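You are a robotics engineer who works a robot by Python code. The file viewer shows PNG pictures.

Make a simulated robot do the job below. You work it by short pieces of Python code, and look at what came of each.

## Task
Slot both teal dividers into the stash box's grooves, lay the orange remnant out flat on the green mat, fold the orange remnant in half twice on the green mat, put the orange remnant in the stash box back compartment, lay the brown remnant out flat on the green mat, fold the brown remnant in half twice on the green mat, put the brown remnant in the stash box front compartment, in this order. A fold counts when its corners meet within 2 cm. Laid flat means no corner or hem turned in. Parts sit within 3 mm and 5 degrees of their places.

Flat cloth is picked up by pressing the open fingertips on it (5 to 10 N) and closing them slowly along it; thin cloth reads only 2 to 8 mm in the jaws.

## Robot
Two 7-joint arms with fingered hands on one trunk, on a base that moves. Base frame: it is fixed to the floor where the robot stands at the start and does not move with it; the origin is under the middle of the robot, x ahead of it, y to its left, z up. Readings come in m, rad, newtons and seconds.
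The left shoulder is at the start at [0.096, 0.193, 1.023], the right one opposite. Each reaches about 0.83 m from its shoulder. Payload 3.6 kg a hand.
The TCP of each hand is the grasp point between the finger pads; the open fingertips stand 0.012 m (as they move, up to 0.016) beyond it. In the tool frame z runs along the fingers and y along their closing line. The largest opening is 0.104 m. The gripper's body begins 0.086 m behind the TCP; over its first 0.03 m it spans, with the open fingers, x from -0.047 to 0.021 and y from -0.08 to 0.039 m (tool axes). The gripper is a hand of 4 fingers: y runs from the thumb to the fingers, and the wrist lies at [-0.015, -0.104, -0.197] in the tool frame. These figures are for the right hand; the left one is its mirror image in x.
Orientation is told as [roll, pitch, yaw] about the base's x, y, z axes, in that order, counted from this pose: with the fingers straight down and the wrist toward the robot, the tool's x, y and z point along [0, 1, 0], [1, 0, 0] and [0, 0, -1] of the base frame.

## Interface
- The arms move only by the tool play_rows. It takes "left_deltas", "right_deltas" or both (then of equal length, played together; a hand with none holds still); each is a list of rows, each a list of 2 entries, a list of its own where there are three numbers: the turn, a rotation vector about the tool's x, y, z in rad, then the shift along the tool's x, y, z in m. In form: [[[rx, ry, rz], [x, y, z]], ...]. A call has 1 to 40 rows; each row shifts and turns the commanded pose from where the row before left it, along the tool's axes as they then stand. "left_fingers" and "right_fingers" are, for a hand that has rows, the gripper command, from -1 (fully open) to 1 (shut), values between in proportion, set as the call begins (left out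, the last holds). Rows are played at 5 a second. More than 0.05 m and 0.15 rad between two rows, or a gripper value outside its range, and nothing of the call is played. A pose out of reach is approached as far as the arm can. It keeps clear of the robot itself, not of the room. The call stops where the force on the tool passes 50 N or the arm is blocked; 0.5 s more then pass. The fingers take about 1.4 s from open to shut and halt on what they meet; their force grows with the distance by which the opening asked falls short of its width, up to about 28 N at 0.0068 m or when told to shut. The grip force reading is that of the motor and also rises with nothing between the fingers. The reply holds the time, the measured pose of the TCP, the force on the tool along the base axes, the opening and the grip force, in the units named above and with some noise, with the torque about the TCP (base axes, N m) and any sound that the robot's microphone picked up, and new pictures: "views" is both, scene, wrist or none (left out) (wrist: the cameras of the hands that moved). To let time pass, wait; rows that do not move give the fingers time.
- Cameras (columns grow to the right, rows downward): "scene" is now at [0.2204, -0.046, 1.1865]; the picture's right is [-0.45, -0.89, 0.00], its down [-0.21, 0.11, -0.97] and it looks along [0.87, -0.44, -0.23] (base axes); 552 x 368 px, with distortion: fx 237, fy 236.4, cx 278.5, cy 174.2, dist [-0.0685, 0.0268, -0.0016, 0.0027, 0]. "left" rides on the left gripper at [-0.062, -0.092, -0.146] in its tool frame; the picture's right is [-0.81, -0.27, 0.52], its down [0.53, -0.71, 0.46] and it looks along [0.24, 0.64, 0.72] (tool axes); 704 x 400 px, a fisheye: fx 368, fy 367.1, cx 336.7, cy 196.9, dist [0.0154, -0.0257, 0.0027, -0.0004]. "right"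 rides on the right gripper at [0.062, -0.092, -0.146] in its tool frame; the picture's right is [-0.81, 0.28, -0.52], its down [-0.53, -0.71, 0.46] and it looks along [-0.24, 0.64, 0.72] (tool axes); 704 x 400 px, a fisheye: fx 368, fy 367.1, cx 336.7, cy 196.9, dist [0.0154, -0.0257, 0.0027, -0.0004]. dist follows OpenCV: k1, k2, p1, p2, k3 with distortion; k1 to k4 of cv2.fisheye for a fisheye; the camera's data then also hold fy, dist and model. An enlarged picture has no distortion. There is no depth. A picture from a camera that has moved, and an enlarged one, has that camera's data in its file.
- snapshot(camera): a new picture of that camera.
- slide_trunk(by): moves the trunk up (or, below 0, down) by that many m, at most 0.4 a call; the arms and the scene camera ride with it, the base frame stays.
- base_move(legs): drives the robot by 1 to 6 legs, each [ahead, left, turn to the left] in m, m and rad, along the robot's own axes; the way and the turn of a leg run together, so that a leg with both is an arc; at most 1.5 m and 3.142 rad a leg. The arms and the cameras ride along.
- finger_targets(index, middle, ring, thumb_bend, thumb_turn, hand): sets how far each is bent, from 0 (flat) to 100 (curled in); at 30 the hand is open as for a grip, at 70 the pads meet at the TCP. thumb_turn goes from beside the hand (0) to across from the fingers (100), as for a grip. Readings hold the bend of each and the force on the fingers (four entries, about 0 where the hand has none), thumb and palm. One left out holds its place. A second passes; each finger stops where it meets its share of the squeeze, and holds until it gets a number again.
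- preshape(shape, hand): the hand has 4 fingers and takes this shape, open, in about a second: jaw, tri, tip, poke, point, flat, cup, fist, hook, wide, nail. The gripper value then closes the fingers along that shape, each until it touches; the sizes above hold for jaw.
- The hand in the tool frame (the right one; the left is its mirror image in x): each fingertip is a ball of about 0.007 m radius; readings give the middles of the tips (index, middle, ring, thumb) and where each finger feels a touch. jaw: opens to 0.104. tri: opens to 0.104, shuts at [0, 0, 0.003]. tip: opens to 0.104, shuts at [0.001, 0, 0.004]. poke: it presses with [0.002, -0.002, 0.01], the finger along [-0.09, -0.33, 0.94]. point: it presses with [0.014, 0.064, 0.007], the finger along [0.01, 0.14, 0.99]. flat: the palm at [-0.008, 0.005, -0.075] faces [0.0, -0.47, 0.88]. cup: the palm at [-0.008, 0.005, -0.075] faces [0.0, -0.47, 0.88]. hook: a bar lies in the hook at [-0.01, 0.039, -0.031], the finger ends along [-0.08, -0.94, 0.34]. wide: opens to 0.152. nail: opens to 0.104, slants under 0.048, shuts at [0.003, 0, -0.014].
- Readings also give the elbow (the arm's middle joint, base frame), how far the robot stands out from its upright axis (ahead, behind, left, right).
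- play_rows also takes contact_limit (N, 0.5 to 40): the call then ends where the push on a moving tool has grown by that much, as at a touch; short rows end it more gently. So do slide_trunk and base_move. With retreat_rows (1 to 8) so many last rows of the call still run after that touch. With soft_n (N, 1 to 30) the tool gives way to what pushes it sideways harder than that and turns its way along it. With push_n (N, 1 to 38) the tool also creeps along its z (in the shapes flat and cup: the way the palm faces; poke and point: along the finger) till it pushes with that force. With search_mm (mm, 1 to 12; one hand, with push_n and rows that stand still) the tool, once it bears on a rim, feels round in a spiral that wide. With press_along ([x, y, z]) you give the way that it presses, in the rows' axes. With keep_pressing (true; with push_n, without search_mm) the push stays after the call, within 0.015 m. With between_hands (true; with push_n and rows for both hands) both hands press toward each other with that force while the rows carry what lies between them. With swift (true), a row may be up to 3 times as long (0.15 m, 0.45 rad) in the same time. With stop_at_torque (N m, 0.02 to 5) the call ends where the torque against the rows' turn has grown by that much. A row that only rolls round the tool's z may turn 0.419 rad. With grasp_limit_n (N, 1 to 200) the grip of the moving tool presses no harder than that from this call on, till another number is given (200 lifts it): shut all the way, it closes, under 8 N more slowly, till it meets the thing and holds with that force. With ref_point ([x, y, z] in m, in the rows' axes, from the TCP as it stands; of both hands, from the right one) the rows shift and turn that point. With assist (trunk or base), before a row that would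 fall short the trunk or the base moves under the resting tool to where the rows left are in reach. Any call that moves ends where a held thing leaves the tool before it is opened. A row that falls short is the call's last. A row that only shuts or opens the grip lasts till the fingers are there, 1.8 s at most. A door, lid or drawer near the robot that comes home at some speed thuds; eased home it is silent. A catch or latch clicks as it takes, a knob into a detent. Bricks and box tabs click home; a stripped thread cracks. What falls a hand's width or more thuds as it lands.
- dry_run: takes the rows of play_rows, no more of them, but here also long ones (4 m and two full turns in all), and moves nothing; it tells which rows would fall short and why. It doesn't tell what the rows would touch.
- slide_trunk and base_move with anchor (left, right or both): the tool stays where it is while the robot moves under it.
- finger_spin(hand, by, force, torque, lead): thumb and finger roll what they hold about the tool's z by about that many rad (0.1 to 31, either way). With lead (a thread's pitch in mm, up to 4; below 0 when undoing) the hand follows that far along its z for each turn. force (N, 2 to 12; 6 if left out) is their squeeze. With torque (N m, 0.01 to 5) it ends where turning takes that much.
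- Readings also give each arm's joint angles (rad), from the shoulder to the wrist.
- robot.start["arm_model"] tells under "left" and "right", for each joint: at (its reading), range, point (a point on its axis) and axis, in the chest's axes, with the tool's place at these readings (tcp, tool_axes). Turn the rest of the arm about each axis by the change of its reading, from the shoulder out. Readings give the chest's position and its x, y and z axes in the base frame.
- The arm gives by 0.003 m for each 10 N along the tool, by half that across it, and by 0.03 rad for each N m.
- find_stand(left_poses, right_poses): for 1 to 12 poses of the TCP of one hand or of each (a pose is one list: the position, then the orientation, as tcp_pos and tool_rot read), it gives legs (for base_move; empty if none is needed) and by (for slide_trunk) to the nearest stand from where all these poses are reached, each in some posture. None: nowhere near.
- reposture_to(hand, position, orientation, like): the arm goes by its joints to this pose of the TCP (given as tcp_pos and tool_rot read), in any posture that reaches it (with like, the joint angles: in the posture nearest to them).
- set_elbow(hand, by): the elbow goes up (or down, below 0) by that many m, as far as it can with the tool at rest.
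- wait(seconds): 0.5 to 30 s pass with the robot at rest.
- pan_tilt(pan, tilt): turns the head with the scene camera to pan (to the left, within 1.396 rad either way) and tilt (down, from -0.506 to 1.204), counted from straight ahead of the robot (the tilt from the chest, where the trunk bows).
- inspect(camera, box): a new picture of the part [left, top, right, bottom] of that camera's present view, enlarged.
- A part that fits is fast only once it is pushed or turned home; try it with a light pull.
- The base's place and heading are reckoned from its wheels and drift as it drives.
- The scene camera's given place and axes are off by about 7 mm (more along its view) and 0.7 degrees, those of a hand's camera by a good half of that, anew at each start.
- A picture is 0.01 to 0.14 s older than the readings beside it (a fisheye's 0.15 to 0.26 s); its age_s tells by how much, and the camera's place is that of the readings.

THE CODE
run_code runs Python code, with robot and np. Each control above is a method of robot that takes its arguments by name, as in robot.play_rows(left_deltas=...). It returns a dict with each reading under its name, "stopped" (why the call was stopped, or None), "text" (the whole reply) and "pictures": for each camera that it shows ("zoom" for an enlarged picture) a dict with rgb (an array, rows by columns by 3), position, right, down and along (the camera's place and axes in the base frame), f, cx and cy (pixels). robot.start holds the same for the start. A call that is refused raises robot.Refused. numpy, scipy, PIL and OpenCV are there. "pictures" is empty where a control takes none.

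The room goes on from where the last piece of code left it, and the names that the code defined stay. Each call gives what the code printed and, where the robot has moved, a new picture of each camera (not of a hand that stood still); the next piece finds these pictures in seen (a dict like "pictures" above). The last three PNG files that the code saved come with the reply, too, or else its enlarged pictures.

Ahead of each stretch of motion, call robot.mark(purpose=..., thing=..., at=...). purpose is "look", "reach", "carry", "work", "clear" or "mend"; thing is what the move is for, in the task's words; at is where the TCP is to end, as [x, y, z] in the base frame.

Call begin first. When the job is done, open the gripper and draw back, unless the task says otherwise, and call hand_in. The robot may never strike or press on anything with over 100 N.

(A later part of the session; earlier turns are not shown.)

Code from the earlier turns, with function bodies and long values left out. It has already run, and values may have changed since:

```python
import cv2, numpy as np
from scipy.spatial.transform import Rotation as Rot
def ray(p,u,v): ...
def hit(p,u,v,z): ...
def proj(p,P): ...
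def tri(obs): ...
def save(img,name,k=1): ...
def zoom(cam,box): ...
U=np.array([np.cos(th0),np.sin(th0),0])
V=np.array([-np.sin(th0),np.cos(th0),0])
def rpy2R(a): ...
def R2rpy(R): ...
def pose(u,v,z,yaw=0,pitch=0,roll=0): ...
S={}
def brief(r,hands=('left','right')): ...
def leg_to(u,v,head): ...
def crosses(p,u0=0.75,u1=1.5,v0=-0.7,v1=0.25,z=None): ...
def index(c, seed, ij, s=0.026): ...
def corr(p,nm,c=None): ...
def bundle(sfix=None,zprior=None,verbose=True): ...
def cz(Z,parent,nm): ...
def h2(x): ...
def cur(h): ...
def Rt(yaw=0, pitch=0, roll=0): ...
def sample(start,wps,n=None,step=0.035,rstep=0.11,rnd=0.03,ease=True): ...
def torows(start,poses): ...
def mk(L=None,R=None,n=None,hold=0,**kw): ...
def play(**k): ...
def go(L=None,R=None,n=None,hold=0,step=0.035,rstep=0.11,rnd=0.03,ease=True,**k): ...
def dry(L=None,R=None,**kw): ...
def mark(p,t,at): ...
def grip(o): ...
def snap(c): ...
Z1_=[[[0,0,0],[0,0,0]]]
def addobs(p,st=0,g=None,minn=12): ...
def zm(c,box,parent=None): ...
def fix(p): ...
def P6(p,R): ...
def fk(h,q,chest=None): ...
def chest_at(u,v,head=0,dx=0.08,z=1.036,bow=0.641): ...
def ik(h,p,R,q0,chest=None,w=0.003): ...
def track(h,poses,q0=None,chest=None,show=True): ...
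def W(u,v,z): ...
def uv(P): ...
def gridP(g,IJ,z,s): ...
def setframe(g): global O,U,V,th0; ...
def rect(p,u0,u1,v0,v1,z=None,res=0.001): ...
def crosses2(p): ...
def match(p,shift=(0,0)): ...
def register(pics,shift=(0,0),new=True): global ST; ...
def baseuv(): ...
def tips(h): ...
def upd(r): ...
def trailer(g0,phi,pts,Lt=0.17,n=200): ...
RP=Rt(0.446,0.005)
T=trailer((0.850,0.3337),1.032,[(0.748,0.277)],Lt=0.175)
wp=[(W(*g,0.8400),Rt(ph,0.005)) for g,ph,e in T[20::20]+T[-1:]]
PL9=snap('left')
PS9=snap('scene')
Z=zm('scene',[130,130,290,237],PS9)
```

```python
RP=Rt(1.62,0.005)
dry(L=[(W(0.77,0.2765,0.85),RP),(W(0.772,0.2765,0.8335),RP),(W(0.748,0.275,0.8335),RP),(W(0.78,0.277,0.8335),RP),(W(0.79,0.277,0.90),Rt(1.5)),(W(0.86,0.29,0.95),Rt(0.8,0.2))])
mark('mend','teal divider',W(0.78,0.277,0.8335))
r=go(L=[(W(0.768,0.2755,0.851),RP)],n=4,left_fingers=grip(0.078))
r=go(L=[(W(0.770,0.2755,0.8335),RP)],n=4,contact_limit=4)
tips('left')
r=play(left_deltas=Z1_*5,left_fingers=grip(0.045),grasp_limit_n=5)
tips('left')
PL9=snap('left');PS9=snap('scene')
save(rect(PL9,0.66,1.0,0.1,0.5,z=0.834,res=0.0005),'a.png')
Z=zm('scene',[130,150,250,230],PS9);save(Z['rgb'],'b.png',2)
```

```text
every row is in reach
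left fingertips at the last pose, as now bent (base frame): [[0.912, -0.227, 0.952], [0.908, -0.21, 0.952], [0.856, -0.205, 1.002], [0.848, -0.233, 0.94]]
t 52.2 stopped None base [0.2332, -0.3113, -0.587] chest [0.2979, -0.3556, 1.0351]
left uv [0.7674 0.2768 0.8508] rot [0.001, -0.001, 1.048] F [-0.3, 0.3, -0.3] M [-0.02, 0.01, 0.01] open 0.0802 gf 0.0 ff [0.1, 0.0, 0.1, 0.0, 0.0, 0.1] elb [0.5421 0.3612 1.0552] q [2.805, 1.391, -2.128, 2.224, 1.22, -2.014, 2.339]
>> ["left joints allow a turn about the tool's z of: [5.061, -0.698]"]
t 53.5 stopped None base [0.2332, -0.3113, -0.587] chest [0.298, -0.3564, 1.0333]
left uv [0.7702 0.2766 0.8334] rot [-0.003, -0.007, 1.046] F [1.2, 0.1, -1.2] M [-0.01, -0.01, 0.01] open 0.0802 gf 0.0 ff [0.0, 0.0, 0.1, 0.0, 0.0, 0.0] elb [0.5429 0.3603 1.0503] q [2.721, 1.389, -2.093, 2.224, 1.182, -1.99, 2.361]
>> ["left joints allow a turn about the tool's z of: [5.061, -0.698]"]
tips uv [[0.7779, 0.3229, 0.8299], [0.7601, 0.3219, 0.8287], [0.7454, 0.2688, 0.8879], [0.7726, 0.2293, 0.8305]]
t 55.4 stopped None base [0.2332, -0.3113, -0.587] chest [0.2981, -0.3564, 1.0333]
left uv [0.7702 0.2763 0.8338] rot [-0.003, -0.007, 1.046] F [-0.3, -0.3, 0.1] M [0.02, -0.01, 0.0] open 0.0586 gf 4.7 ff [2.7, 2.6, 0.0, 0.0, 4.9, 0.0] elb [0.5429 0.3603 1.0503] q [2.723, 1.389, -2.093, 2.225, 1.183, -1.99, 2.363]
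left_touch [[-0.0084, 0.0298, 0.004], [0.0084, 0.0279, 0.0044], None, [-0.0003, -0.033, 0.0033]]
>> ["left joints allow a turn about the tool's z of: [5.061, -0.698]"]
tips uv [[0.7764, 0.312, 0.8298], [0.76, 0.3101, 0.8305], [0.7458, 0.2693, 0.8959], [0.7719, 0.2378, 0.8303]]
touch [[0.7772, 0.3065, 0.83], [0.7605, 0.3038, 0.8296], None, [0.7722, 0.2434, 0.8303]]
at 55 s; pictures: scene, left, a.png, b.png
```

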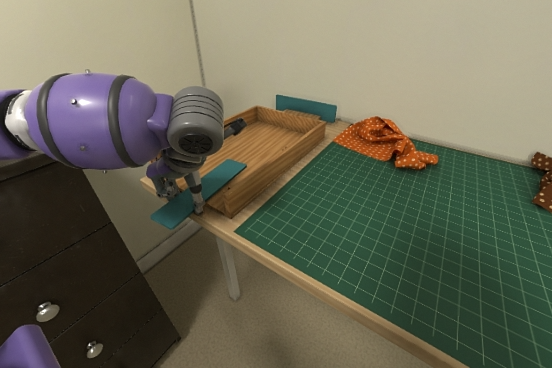

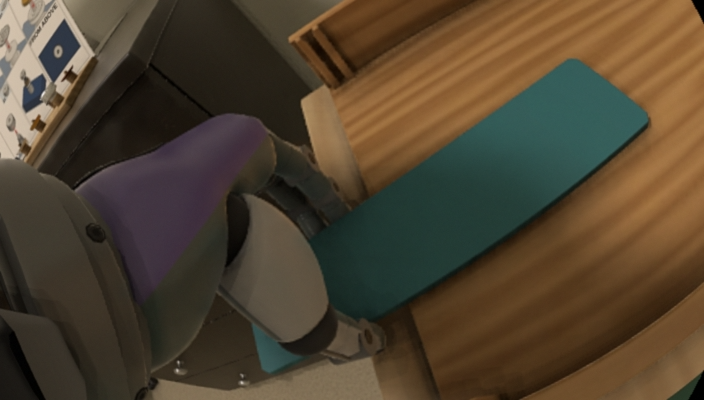

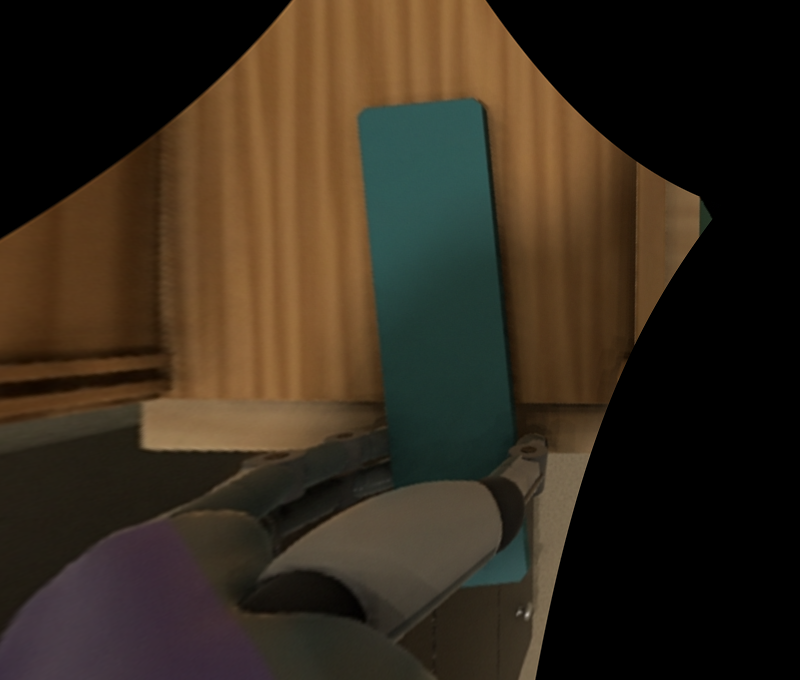

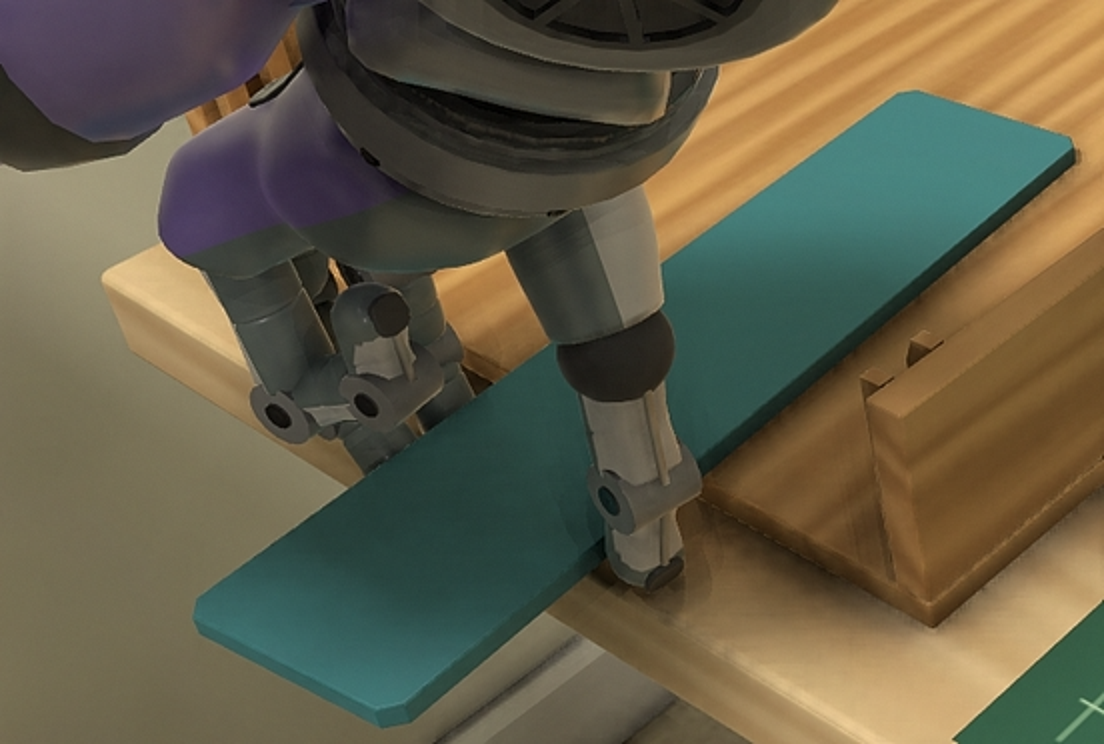

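```python
r=go(L=[(W(0.748,0.2745,0.8338),RP)],n=5)
r=play(left_deltas=Z1_*2,left_fingers=grip(0.074))
RP=Rt(1.645,0.008)
r=go(L=[(W(0.782,0.2772,0.8328),RP)],n=5,contact_limit=4)
tips('left')
r=play(left_deltas=Z1_*6,left_fingers=grip(0.045),grasp_limit_n=12)
tips('left')
PL9=snap('left');PS9=snap('scene')
save(rect(PL9,0.66,1.0,0.1,0.5,z=0.834,res=0.0005),'a.png')
Z=zm('scene',[130,150,250,230],PS9);save(Z['rgb'],'b.png',2)
```

```text
t 56.7 stopped None base [0.2332, -0.3113, -0.587] chest [0.2962, -0.356, 1.0381]
left uv [0.7484 0.2735 0.8327] rot [0.001, -0.005, 1.044] F [-0.1, -0.6, 0.5] M [0.03, -0.06, -0.03] open 0.0583 gf 5.3 ff [2.6, 2.5, 0.0, 0.0, 5.0, 0.1] elb [0.529  0.3647 1.0473] q [2.704, 1.447, -2.084, 2.3, 1.171, -2.014, 2.382]
left_touch [[-0.0094, 0.0294, 0.0037], [0.0077, 0.0288, 0.0041], None, [0.0008, -0.033, 0.004]]
>> ["left joints allow a turn about the tool's z of: [5.061, -0.698]"]
t 58.2 stopped None base [0.2332, -0.3113, -0.587] chest [0.2962, -0.3561, 1.038]
left uv [0.7486 0.2733 0.833 ] rot [0.001, -0.005, 1.044] F [-0.6, -0.6, 0.5] M [-0.01, 0.01, 0.02] open 0.0755 gf 0.1 ff [0.0, 0.1, 0.0, 0.0, 0.0, 0.0] elb [0.5254 0.3637 1.0451] q [2.705, 1.445, -2.084, 2.3, 1.173, -2.014, 2.381]
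>> ["left joints allow a turn about the tool's z of: [5.061, -0.698]"]
t 60.2 stopped None base [0.2332, -0.3112, -0.587] chest [0.2961, -0.356, 1.038]
left uv [0.7831 0.2789 0.8331] rot [0.002, -0.014, 1.072] F [0.3, -0.1, 0.1] M [0.01, 0.0, 0.0] open 0.0755 gf 0.1 ff [0.0, 0.1, 0.1, 0.1, 0.0, 0.0] elb [0.5555 0.3547 1.0537] q [2.662, 1.346, -2.066, 2.164, 1.185, -1.974, 2.379]
>> ["left joints allow a turn about the tool's z of: [5.061, -0.698]"]
tips uv [[0.7878, 0.3235, 0.8302], [0.772, 0.322, 0.8298], [0.7583, 0.2688, 0.8893], [0.7873, 0.2339, 0.8293]]
t 62.1 stopped None base [0.2332, -0.3113, -0.587] chest [0.2962, -0.356, 1.038]
left uv [0.783  0.279  0.8329] rot [0.0, -0.01, 1.067] F [-0.3, 0.8, -0.2] M [0.0, 0.02, 0.01] open 0.0561 gf 12.3 ff [6.0, 5.7, 0.0, 0.1, 11.6, 0.0] elb [0.5526 0.3562 1.0546] q [2.662, 1.349, -2.066, 2.166, 1.183, -1.97, 2.375]
left_touch [[-0.0074, 0.0299, 0.0039], [0.0075, 0.03, 0.0037], None, [-0.0001, -0.0322, 0.0029]]
>> ["left joints allow a turn about the tool's z of: [5.061, -0.698]"]
tips uv [[0.789, 0.3137, 0.8291], [0.7716, 0.3132, 0.829], [0.7586, 0.2719, 0.8982], [0.7854, 0.2424, 0.8293]]
touch [[0.7883, 0.3094, 0.8293], [0.7734, 0.3084, 0.8295], None, [0.7854, 0.2469, 0.8297]]
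at 62 s; pictures: scene, left, a.png, b.png
```

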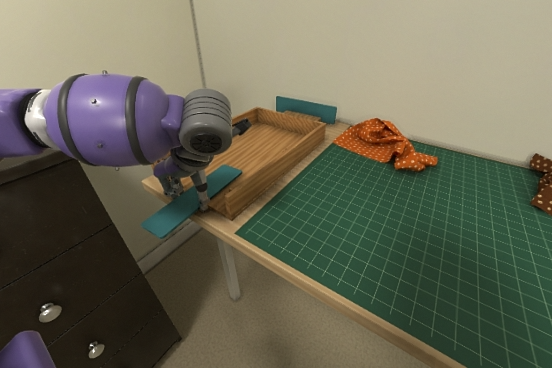

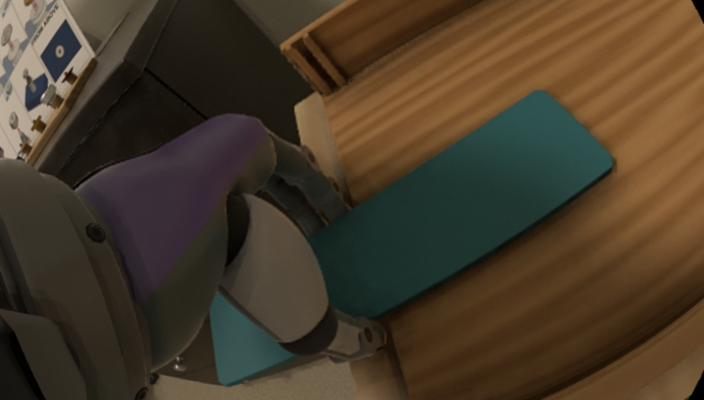

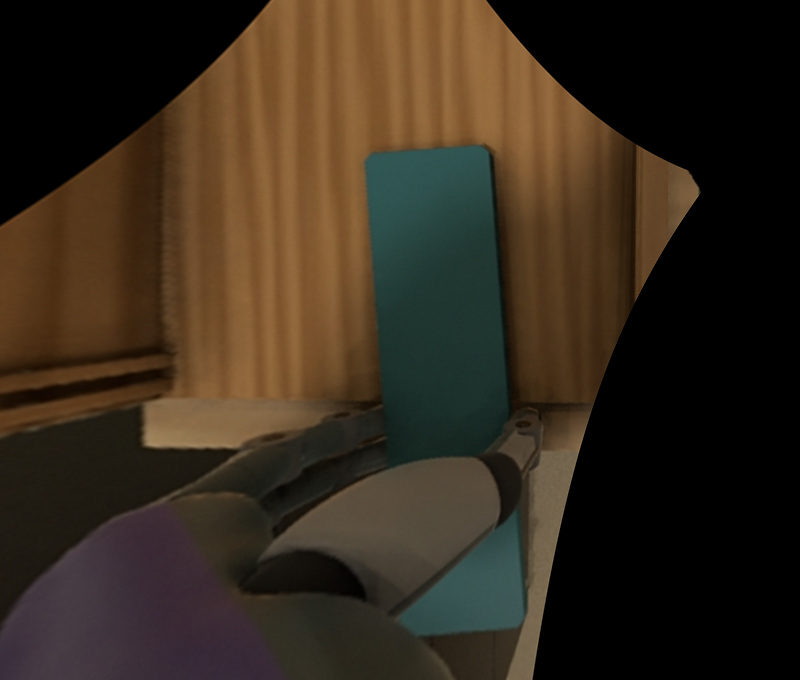

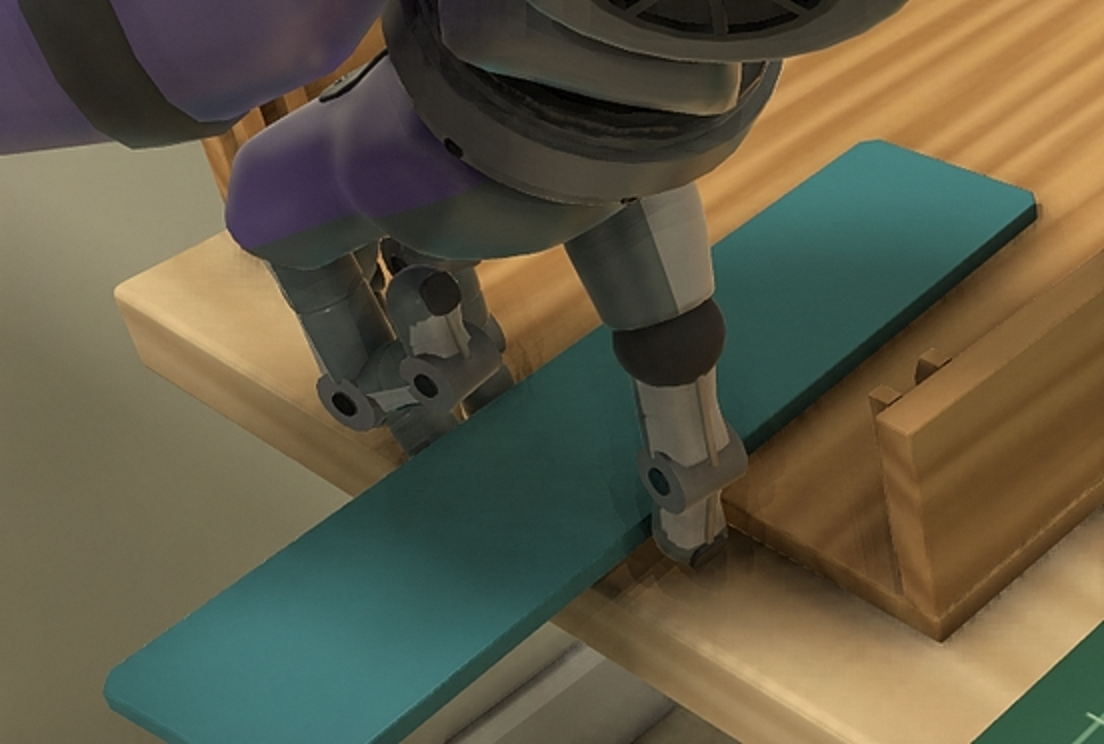

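```python
mark('carry','teal divider',W(0.812,0.28,0.89))
r=go(L=[(W(0.785,0.279,0.853),Rt(1.62)),(W(0.84,0.29,0.90),Rt(1.35)),(W(0.88,0.31,0.925),Rt(0.8))],step=0.018,rstep=0.07,rnd=0.012)
tips('left');print(S['left_fingertips'])
PL10=snap('left');PS10=snap('scene')
Z=zm('scene',[130,90,290,197],PS10);save(Z['rgb'],'b.png',2)
```

```text
t 65.8 stopped None base [0.2332, -0.3113, -0.587] chest [0.2975, -0.3553, 1.0366]
left uv [0.8787 0.3102 0.9253] rot [0.005, 0.003, 0.231] F [0.1, -0.4, -0.5] M [0.01, 0.01, 0.02] open 0.0561 gf 12.2 ff [5.8, 6.0, 0.0, 0.1, 11.8, 0.1] elb [0.5421 0.3607 1.0533] q [2.665, 1.398, -1.759, 1.904, 1.107, -1.611, 1.25]
left_touch [[-0.0085, 0.0303, 0.0046], [0.0078, 0.0301, 0.0036], None, [0.0, -0.0319, 0.0028]]
>> ["left joints allow a turn about the tool's z of: [2.618, -1.92]"]
tips uv [[0.9085, 0.329, 0.9211], [0.8964, 0.3416, 0.921], [0.8573, 0.3244, 0.9913], [0.8531, 0.2839, 0.9222]]
touch [[0.9058, 0.3261, 0.9206], [0.8939, 0.3373, 0.9216], None, [0.8566, 0.2872, 0.9226]]
[[-0.0084, 0.0342, 0.0041], [0.009, 0.0349, 0.0042], [0.0256, -0.0048, -0.0659], [0.0002, -0.0367, 0.0032]]
at 66 s; pictures: scene, left, b.png
```

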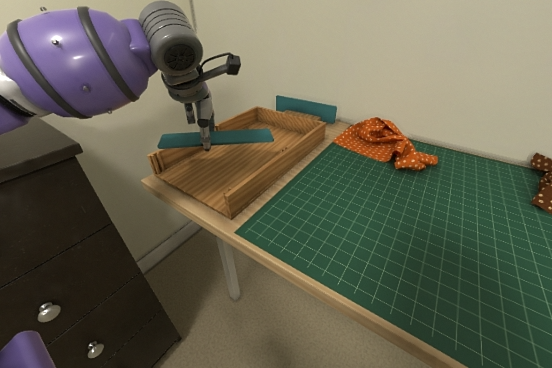

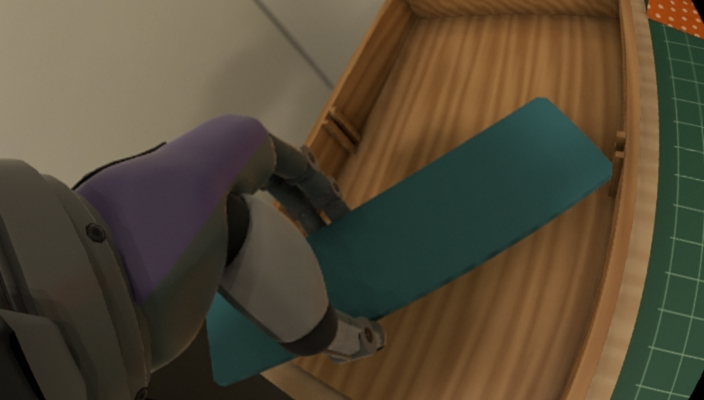

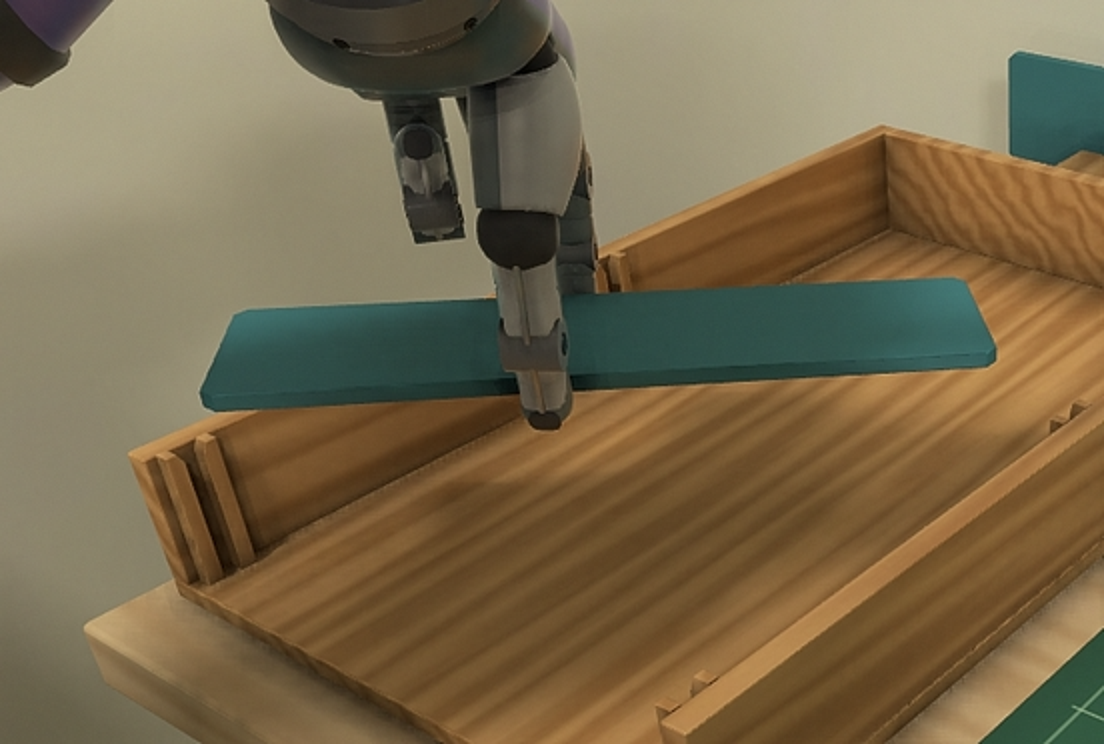

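```python
wp=[(W(0.89,0.32,0.955),Rt(0.25,0.4)),(W(0.875,0.322,0.965),Rt(0.0,0.9)),(W(0.84,0.322,0.96),Rt(-0.01,1.4)),(W(0.81,0.322,0.935),Rt(-0.01,1.5708))]
dry(L=wp,step=0.025,rstep=0.08)
track('left',wp)
r=go(L=wp,step=0.025,rstep=0.08,rnd=0.015)
tips('left');print(S['left_fingertips'])
PL11=snap('left');PS11=snap('scene')
Z=zm('scene',[120,110,280,217],PS11);save(Z['rgb'],'b.png',2)
```

```text
every row is in reach
left fingertips at the last pose, as now bent (base frame): [[0.852, -0.182, 0.97], [0.861, -0.169, 0.97], [0.812, -0.115, 0.93], [0.856, -0.175, 0.898]]
[0.89  0.32  0.955] err 0.0001 elbow [0.453 0.372 1.013] [ 2.69  1.71 -1.75  2.08  1.   -1.02  0.75]
[0.875 0.322 0.965] err 0.0001 elbow [0.371 0.351 0.954] [ 2.76  2.04 -1.98  2.14  0.81 -0.27  0.59]
[0.84  0.322 0.96 ] err 0.0002 elbow [0.34  0.309 0.879] [ 2.97  2.29 -2.37  2.09  1.02  0.39  0.07]
[0.81  0.322 0.935] err 0.0000 elbow [0.329 0.296 0.867] [ 2.96  2.35 -2.5   2.    0.88  0.72  0.12]
t 74.1 stopped None base [0.2332, -0.3113, -0.587] chest [0.2976, -0.3554, 1.0362]
left uv [0.81   0.3212 0.9347] rot [-3.142, -1.564, 2.559] F [-0.2, -0.7, -0.5] M [0.0, -0.03, -0.03] open 0.0554 gf 12.0 ff [5.8, 5.4, 0.0, 0.0, 11.9, 0.0] elb [0.4652 0.1171 0.7146] q [0.607, 0.103, 1.031, 2.005, 2.112, -0.826, -1.447]
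left_touch [[-0.0097, 0.0296, 0.0038], [0.0092, 0.0304, 0.004], None, [0.0008, -0.0316, 0.003]]
>> ["left joints allow a turn about the tool's z of: [3.665, -0.698]"]
tips uv [[0.8135, 0.3128, 0.969], [0.8136, 0.3299, 0.9685], [0.7445, 0.3474, 0.9299], [0.8128, 0.3213, 0.8962]]
touch [[0.8135, 0.3115, 0.9643], [0.8139, 0.3304, 0.9651], None, [0.8132, 0.322, 0.9031]]
[[-0.0084, 0.0343, 0.0038], [0.0087, 0.0338, 0.0037], [0.0256, -0.0044, -0.0658], [0.0001, -0.0385, 0.0025]]
at 74 s; pictures: scene, left, b.png
```

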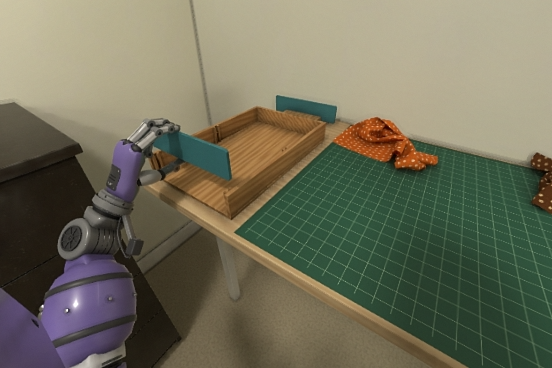

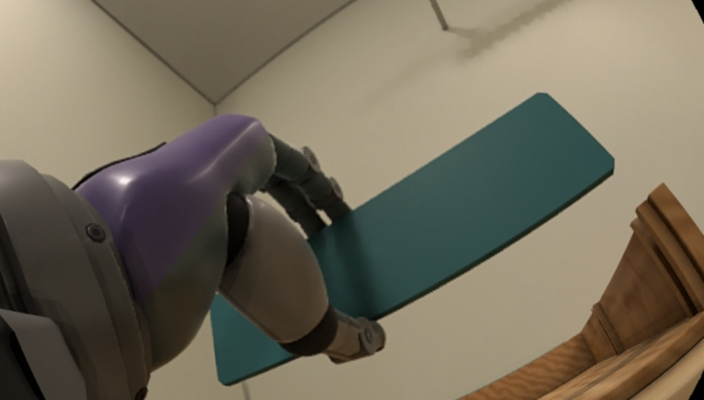

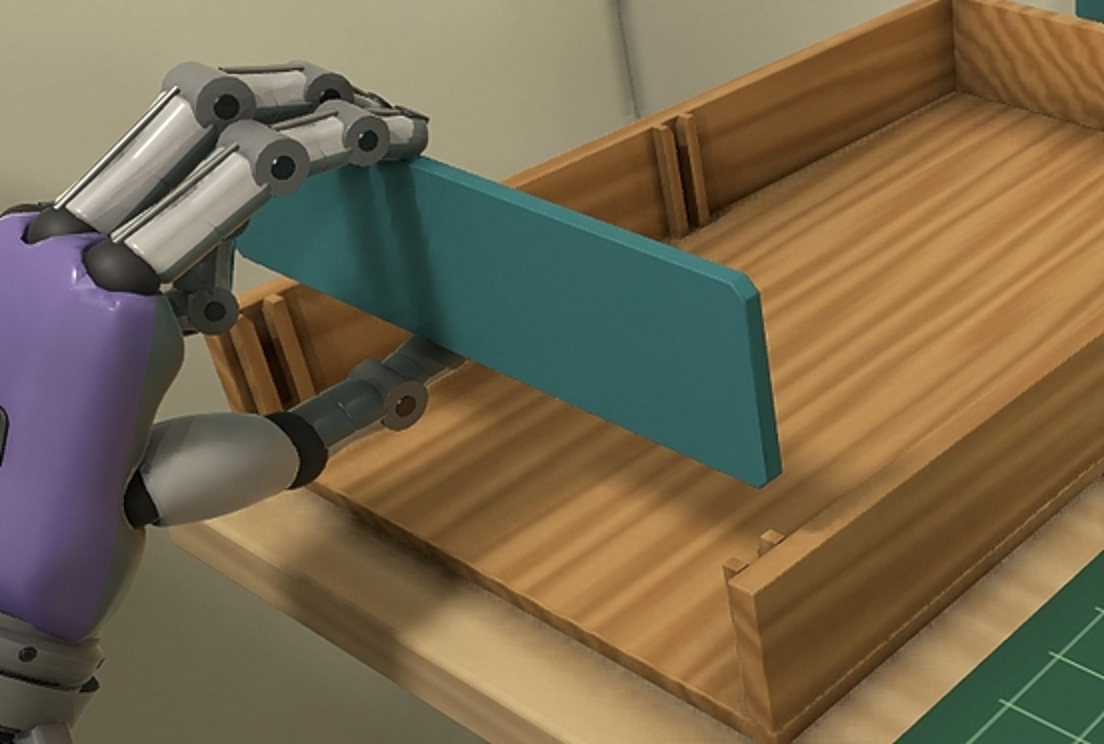

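```python
M1=zm('scene',[205,160,255,205],PS11);M2=zm('scene',[140,130,190,175],PS11);M3=zm('left',[570,120,704,254],PL11);M4=zm('left',[190,320,270,400],PL11)
def up(Z,k=2): return cv2.resize(Z['rgb'],None,fx=k,fy=k,interpolation=cv2.INTER_CUBIC)
save(up(M1),'a.png');save(up(M2),'b.png');save(np.hstack([M3['rgb'],M4['rgb']]),'c.png')
```

```text
at 74 s; pictures: a.png, b.png, c.png
```

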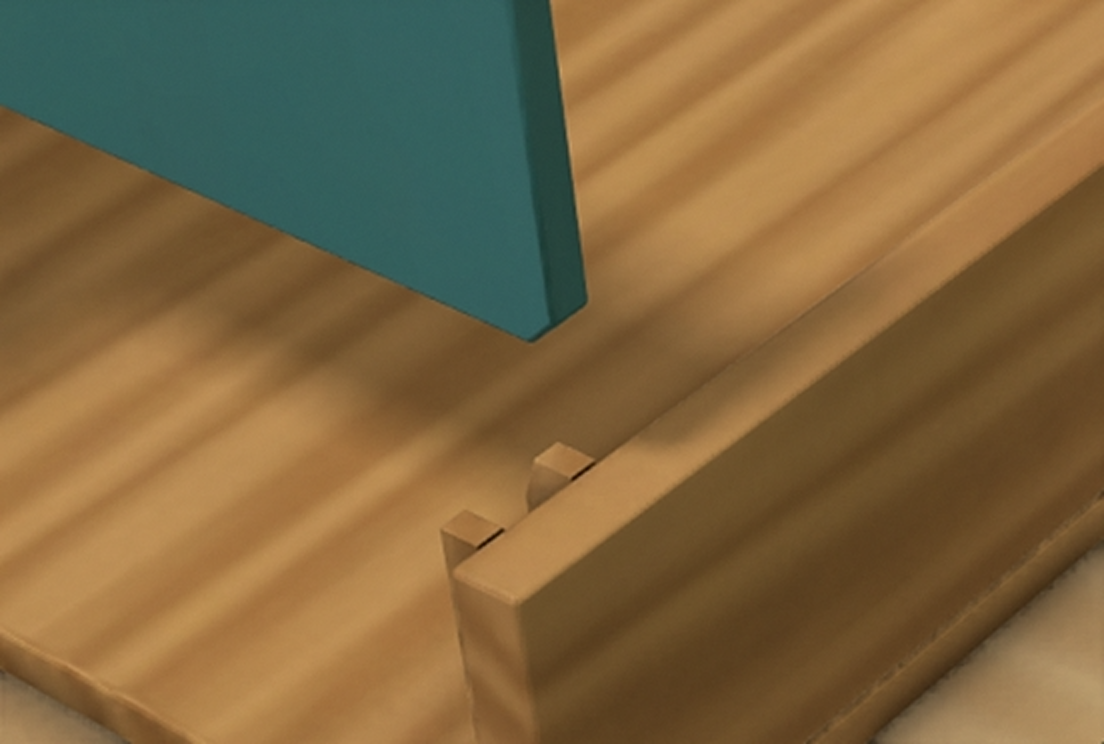

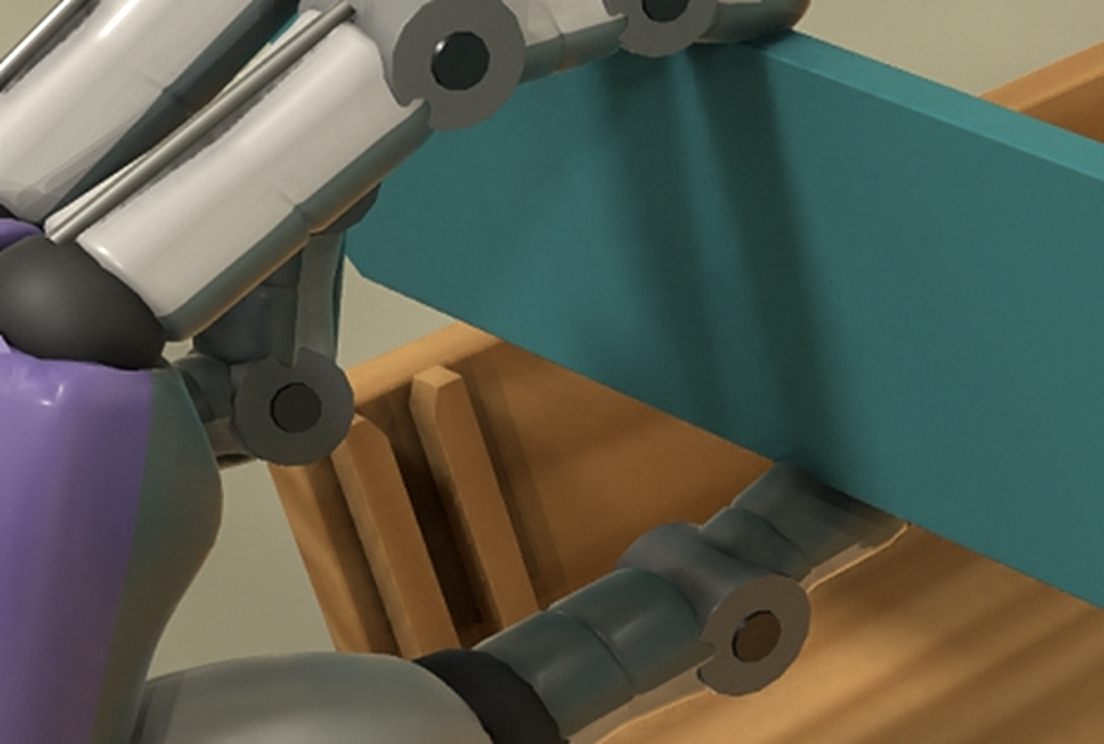

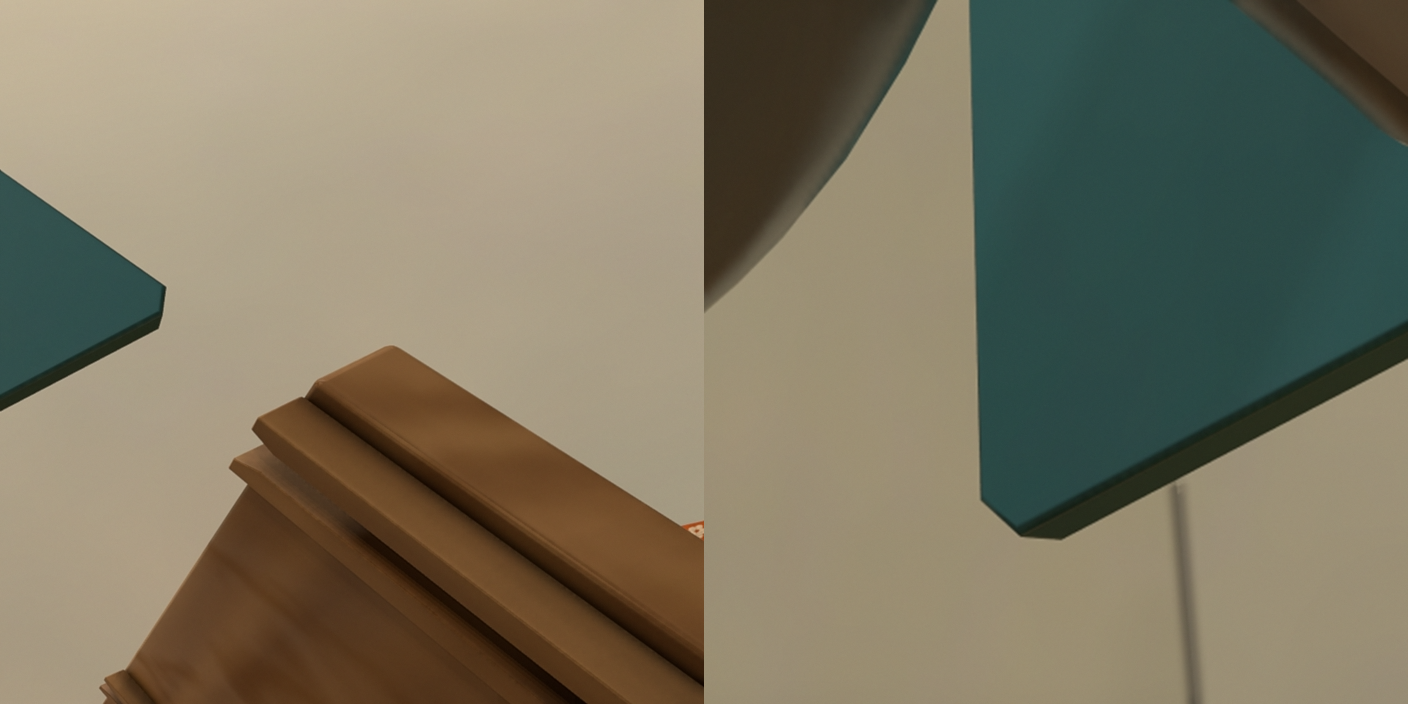

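```python
D={}
for n,A,a,B,b in [('pl R bot',M1,(530,342),M3,(160,316)),('pl R side',M1,(551,324),M3,(165,287)),('r1 tf',M1,(441,528),M3,(258,418)),('r1 tb',M1,(465,510),M3,(252,430)),('r2 tf',M1,(534,459),M3,(234,458)),('r2 tb',M1,(557,442),M3,(229,468)),('r1 wf',M1,(477,547),M3,(304,397)),('pl L bot',M2,(364,276),M4,(318,535)),('pl L side',M2,(345,252),M4,(278,499))]:
    X,e=tri([(A,h2(a[0]),h2(a[1])),(B,*b)]);print(n,uv(X),e);D[n]=uv(X)
zr=D['r1 tf'][2]
for n,a in [('L r2 tf',(438,388)),('L r2 wf',(414,378)),('L r2 tb',(462,375)),('L r1 tb',(367,418))]: print(n,uv(hit(M2,h2(a[0]),h2(a[1]),zr)))
for n,a in [('R r2 tf',(534,459)),('R r1 tb',(465,510)),('R r1 wf',(477,547))]: print(n,uv(hit(M1,h2(a[0]),h2(a[1]),zr)))
print('scene only',uv(hit(M1,h2(530),h2(342),D['pl R bot'][2])),uv(hit(M2,h2(364),h2(276),D['pl L bot'][2])))
print(uv(PL11['position']),uv(PS11['position']))
```

```text
pl R bot [0.8089 0.1821 0.9005] [0.0008, 0.0008]
pl R side [0.8087 0.1781 0.9046] [0.001, 0.001]
r1 tf [0.7994 0.1902 0.8771] [0.001, 0.001]
r1 tb [0.8032 0.1902 0.8771] [0.001, 0.001]
r2 tf [0.8141 0.19   0.8773] [0.001, 0.001]
r2 tb [0.8179 0.1901 0.8772] [0.0011, 0.0011]
r1 wf [0.7992 0.1845 0.877 ] [0.0011, 0.0011]
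pl L bot [0.8092 0.4146 0.9013] [0.0007, 0.0007]
pl L side [0.8084 0.4171 0.9048] [0.0, 0.0]
L r2 tf [0.8175 0.4232 0.8771]
L r2 wf [0.8173 0.4287 0.8771]
L r2 tb [0.8216 0.4237 0.8771]
L r1 tb [0.8067 0.4237 0.8771]
R r2 tf [0.815  0.1916 0.8771]
R r1 tb [0.8039 0.1916 0.8771]
R r1 wf [0.7999 0.1859 0.8771]
scene only [0.8095 0.1833 0.9005] [0.809  0.4155 0.9013]
[0.6552 0.2582 0.8389] [ 0.576  -0.0781  1.1508]
at 74 s; pictures: none, as the robot has not moved
```

```python
p,R=cur('left'); Rn=Rot.from_euler('z',-0.01).as_matrix()@R
r=go(L=[(p+0.008*V-0.0019*U+np.array([0,0,-0.0195]),Rn)],n=6,hold=1)
PL12=snap('left');PS12=snap('scene')
M1=zm('scene',[205,165,255,210],PS12);M2=zm('scene',[135,135,185,180],PS12);M3=zm('left',[570,120,680,230],PL12);M4=zm('left',[190,320,270,400],PL12)
save(up(M1),'a.png');save(up(M2),'b.png');save(np.hstack([M3['rgb'],M4['rgb']]),'c.png')
```

```text
t 75.7 stopped None base [0.2332, -0.3113, -0.587] chest [0.2976, -0.3554, 1.0362]
left uv [0.8081 0.3288 0.9161] rot [-2.947, -1.564, 2.352] F [-0.3, 0.5, -0.1] M [-0.01, 0.02, -0.01] open 0.0554 gf 11.9 ff [6.0, 5.4, 0.0, 0.0, 11.8, 0.0] elb [0.4692 0.1158 0.7142] q [0.618, 0.098, 1.056, 1.932, 2.15, -0.897, -1.501]
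left_touch [[-0.0086, 0.0296, 0.0037], [0.0096, 0.0302, 0.004], None, [0.0005, -0.032, 0.0031]]
>> ["left joints allow a turn about the tool's z of: [2.618, -1.571]"]
at 76 s; pictures: scene, left, a.png, b.png, c.png
```

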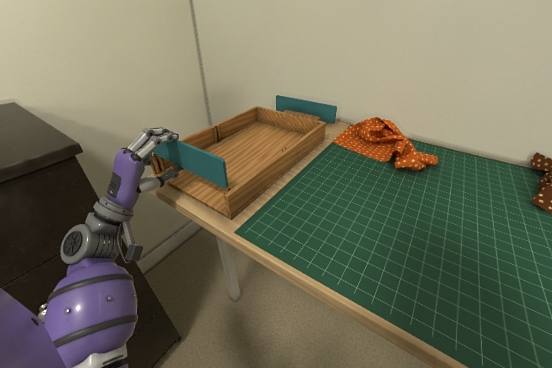

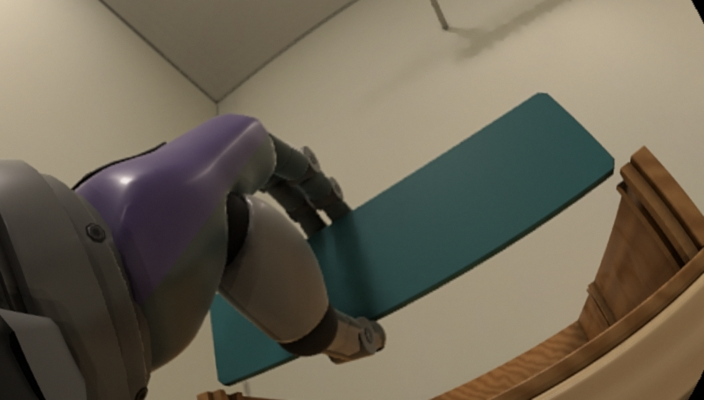

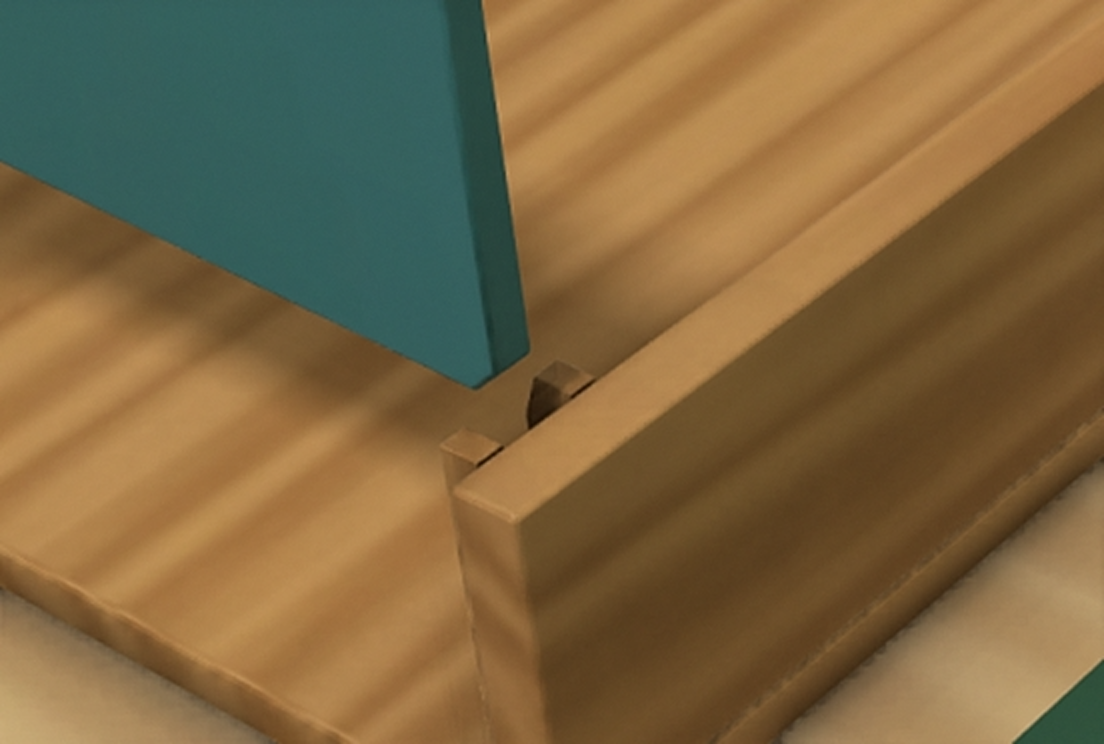

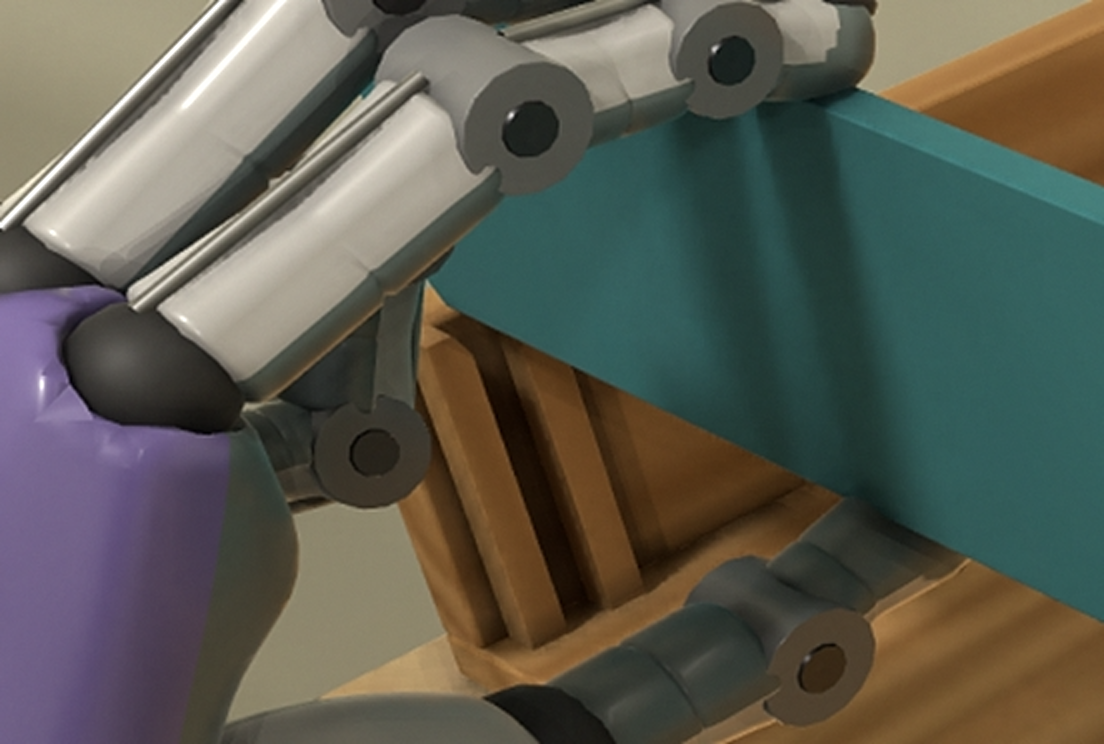

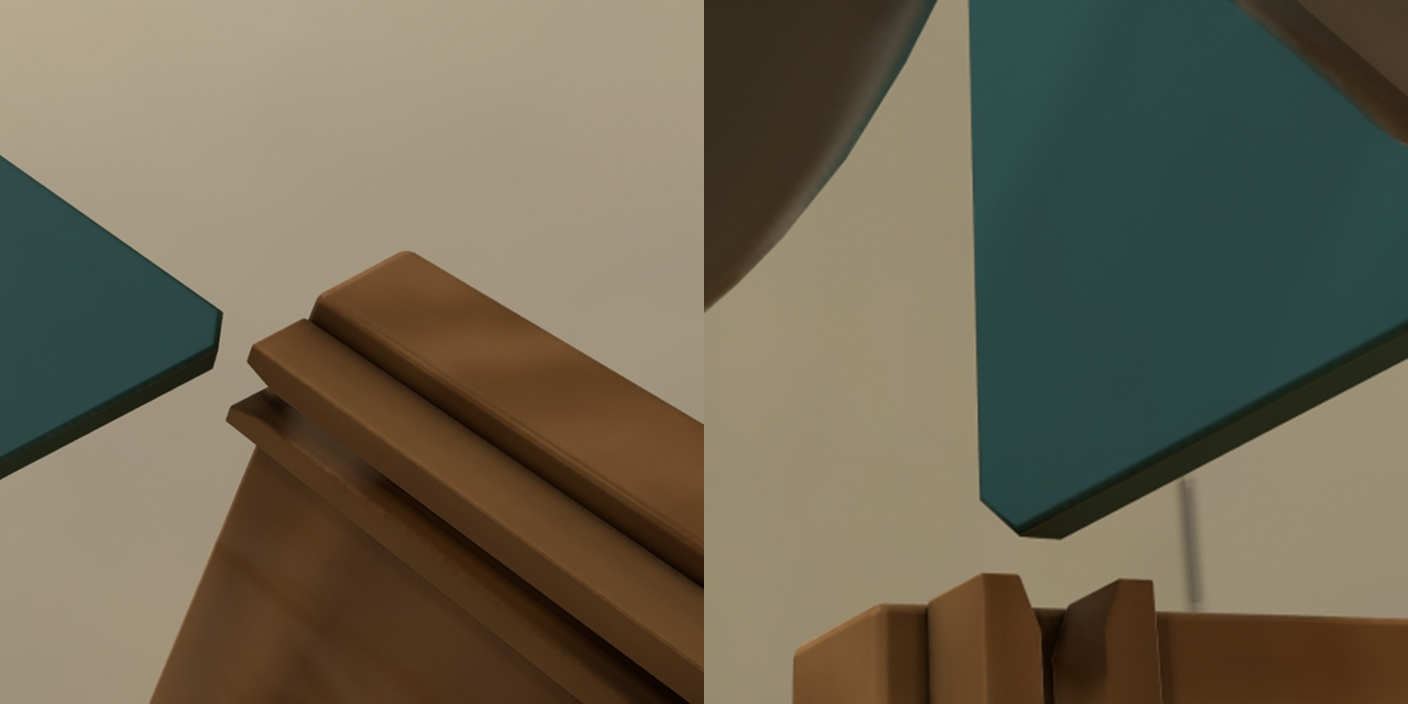

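```python
for n,A,a,B,b in [('pl R bot',M1,(477,390),M3,(215,353)),('pl R side',M1,(495,372),M3,(222,313)),('r1 tf',M1,(441,448),M3,(253,346)),('r1 tb',M1,(465,430),M3,(247,361)),('r2 tf',M1,(534,378),M3,(230,406)),('r1 wf',M1,(477,467),M3,(305,319)),('pl L bot',M2,(446,306),M4,(318,535)),('pl L side',M2,(428,282),M4,(278,499)),('L r1 tf',M2,(428,347),M4,(279,573)),('L r1 tb',M2,(451,335),M4,(316,575))]:
    X,e=tri([(A,h2(a[0]),h2(a[1])),(B,*b)]);print(n,uv(X),e);D[n]=uv(X)
```

```text
pl R bot [0.8053 0.1898 0.8817] [0.0006, 0.0006]
pl R side [0.8049 0.1858 0.8859] [0.0009, 0.0009]
r1 tf [0.7989 0.1898 0.8777] [0.0006, 0.0006]
r1 tb [0.8025 0.1897 0.8778] [0.0006, 0.0006]
r2 tf [0.8136 0.1897 0.8779] [0.0007, 0.0007]
r1 wf [0.7987 0.1842 0.8777] [0.0006, 0.0006]
pl L bot [0.8073 0.4218 0.882 ] [0.0009, 0.0009]
pl L side [0.8066 0.4246 0.8855] [0.0002, 0.0002]
L r1 tf [0.802  0.4204 0.8785] [0.0005, 0.0005]
L r1 tb [0.8058 0.4205 0.8785] [0.0007, 0.0007]
at 76 s; pictures: none, as the robot has not moved
```

```python
p,R=cur('left'); Rn=Rot.from_euler('z',-0.005).as_matrix()@R
mark('work','teal divider',p+np.array([0,0,-0.028]))
r=go(L=[(p+0.0005*U+np.array([0,0,-0.003]),Rn),(p+0.0005*U+np.array([0,0,-0.028]),Rn)],n=9,rnd=0.001,ease=False,contact_limit=4)
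tips('left')
PL13=snap('left');PS13=snap('scene')
Z=zm('scene',[120,130,260,223],PS13);save(Z['rgb'],'b.png',2)
```

```text
t 77.6 stopped stopped in row 7 (left hand): the force on the tool changed by as much as was asked; the commanded pose now lies on the row's line, as far along as the tool got base [0.2332, -0.3112, -0.587] chest [0.2976, -0.3554, 1.0362]
left uv [0.8091 0.3292 0.8996] rot [-2.872, -1.565, 2.271] F [0.9, 0.6, -0.6] M [0.0, 0.02, 0.04] open 0.0555 gf 11.9 ff [6.0, 5.4, 0.1, 0.1, 12.0, 0.1] elb [0.4695 0.1111 0.7158] q [0.625, 0.082, 1.065, 1.89, 2.168, -0.941, -1.541]
left_touch [[-0.0077, 0.0295, 0.0035], [0.008, 0.0304, 0.0038], None, [-0.0006, -0.0318, 0.0029]]
>> ["left joints allow a turn about the tool's z of: [2.618, -1.745]", "stopped in row 7 (left hand): the force on the tool changed by as much as was asked; the commanded pose now lies on the row's line, as far along as the tool got"]
tips uv [[0.8126, 0.3215, 0.9339], [0.8127, 0.337, 0.934], [0.744, 0.3565, 0.8948], [0.8125, 0.3288, 0.8612]]
touch [[0.8122, 0.3215, 0.9291], [0.813, 0.3372, 0.93], None, [0.8122, 0.3285, 0.8678]]
at 78 s; pictures: scene, left, b.png
```

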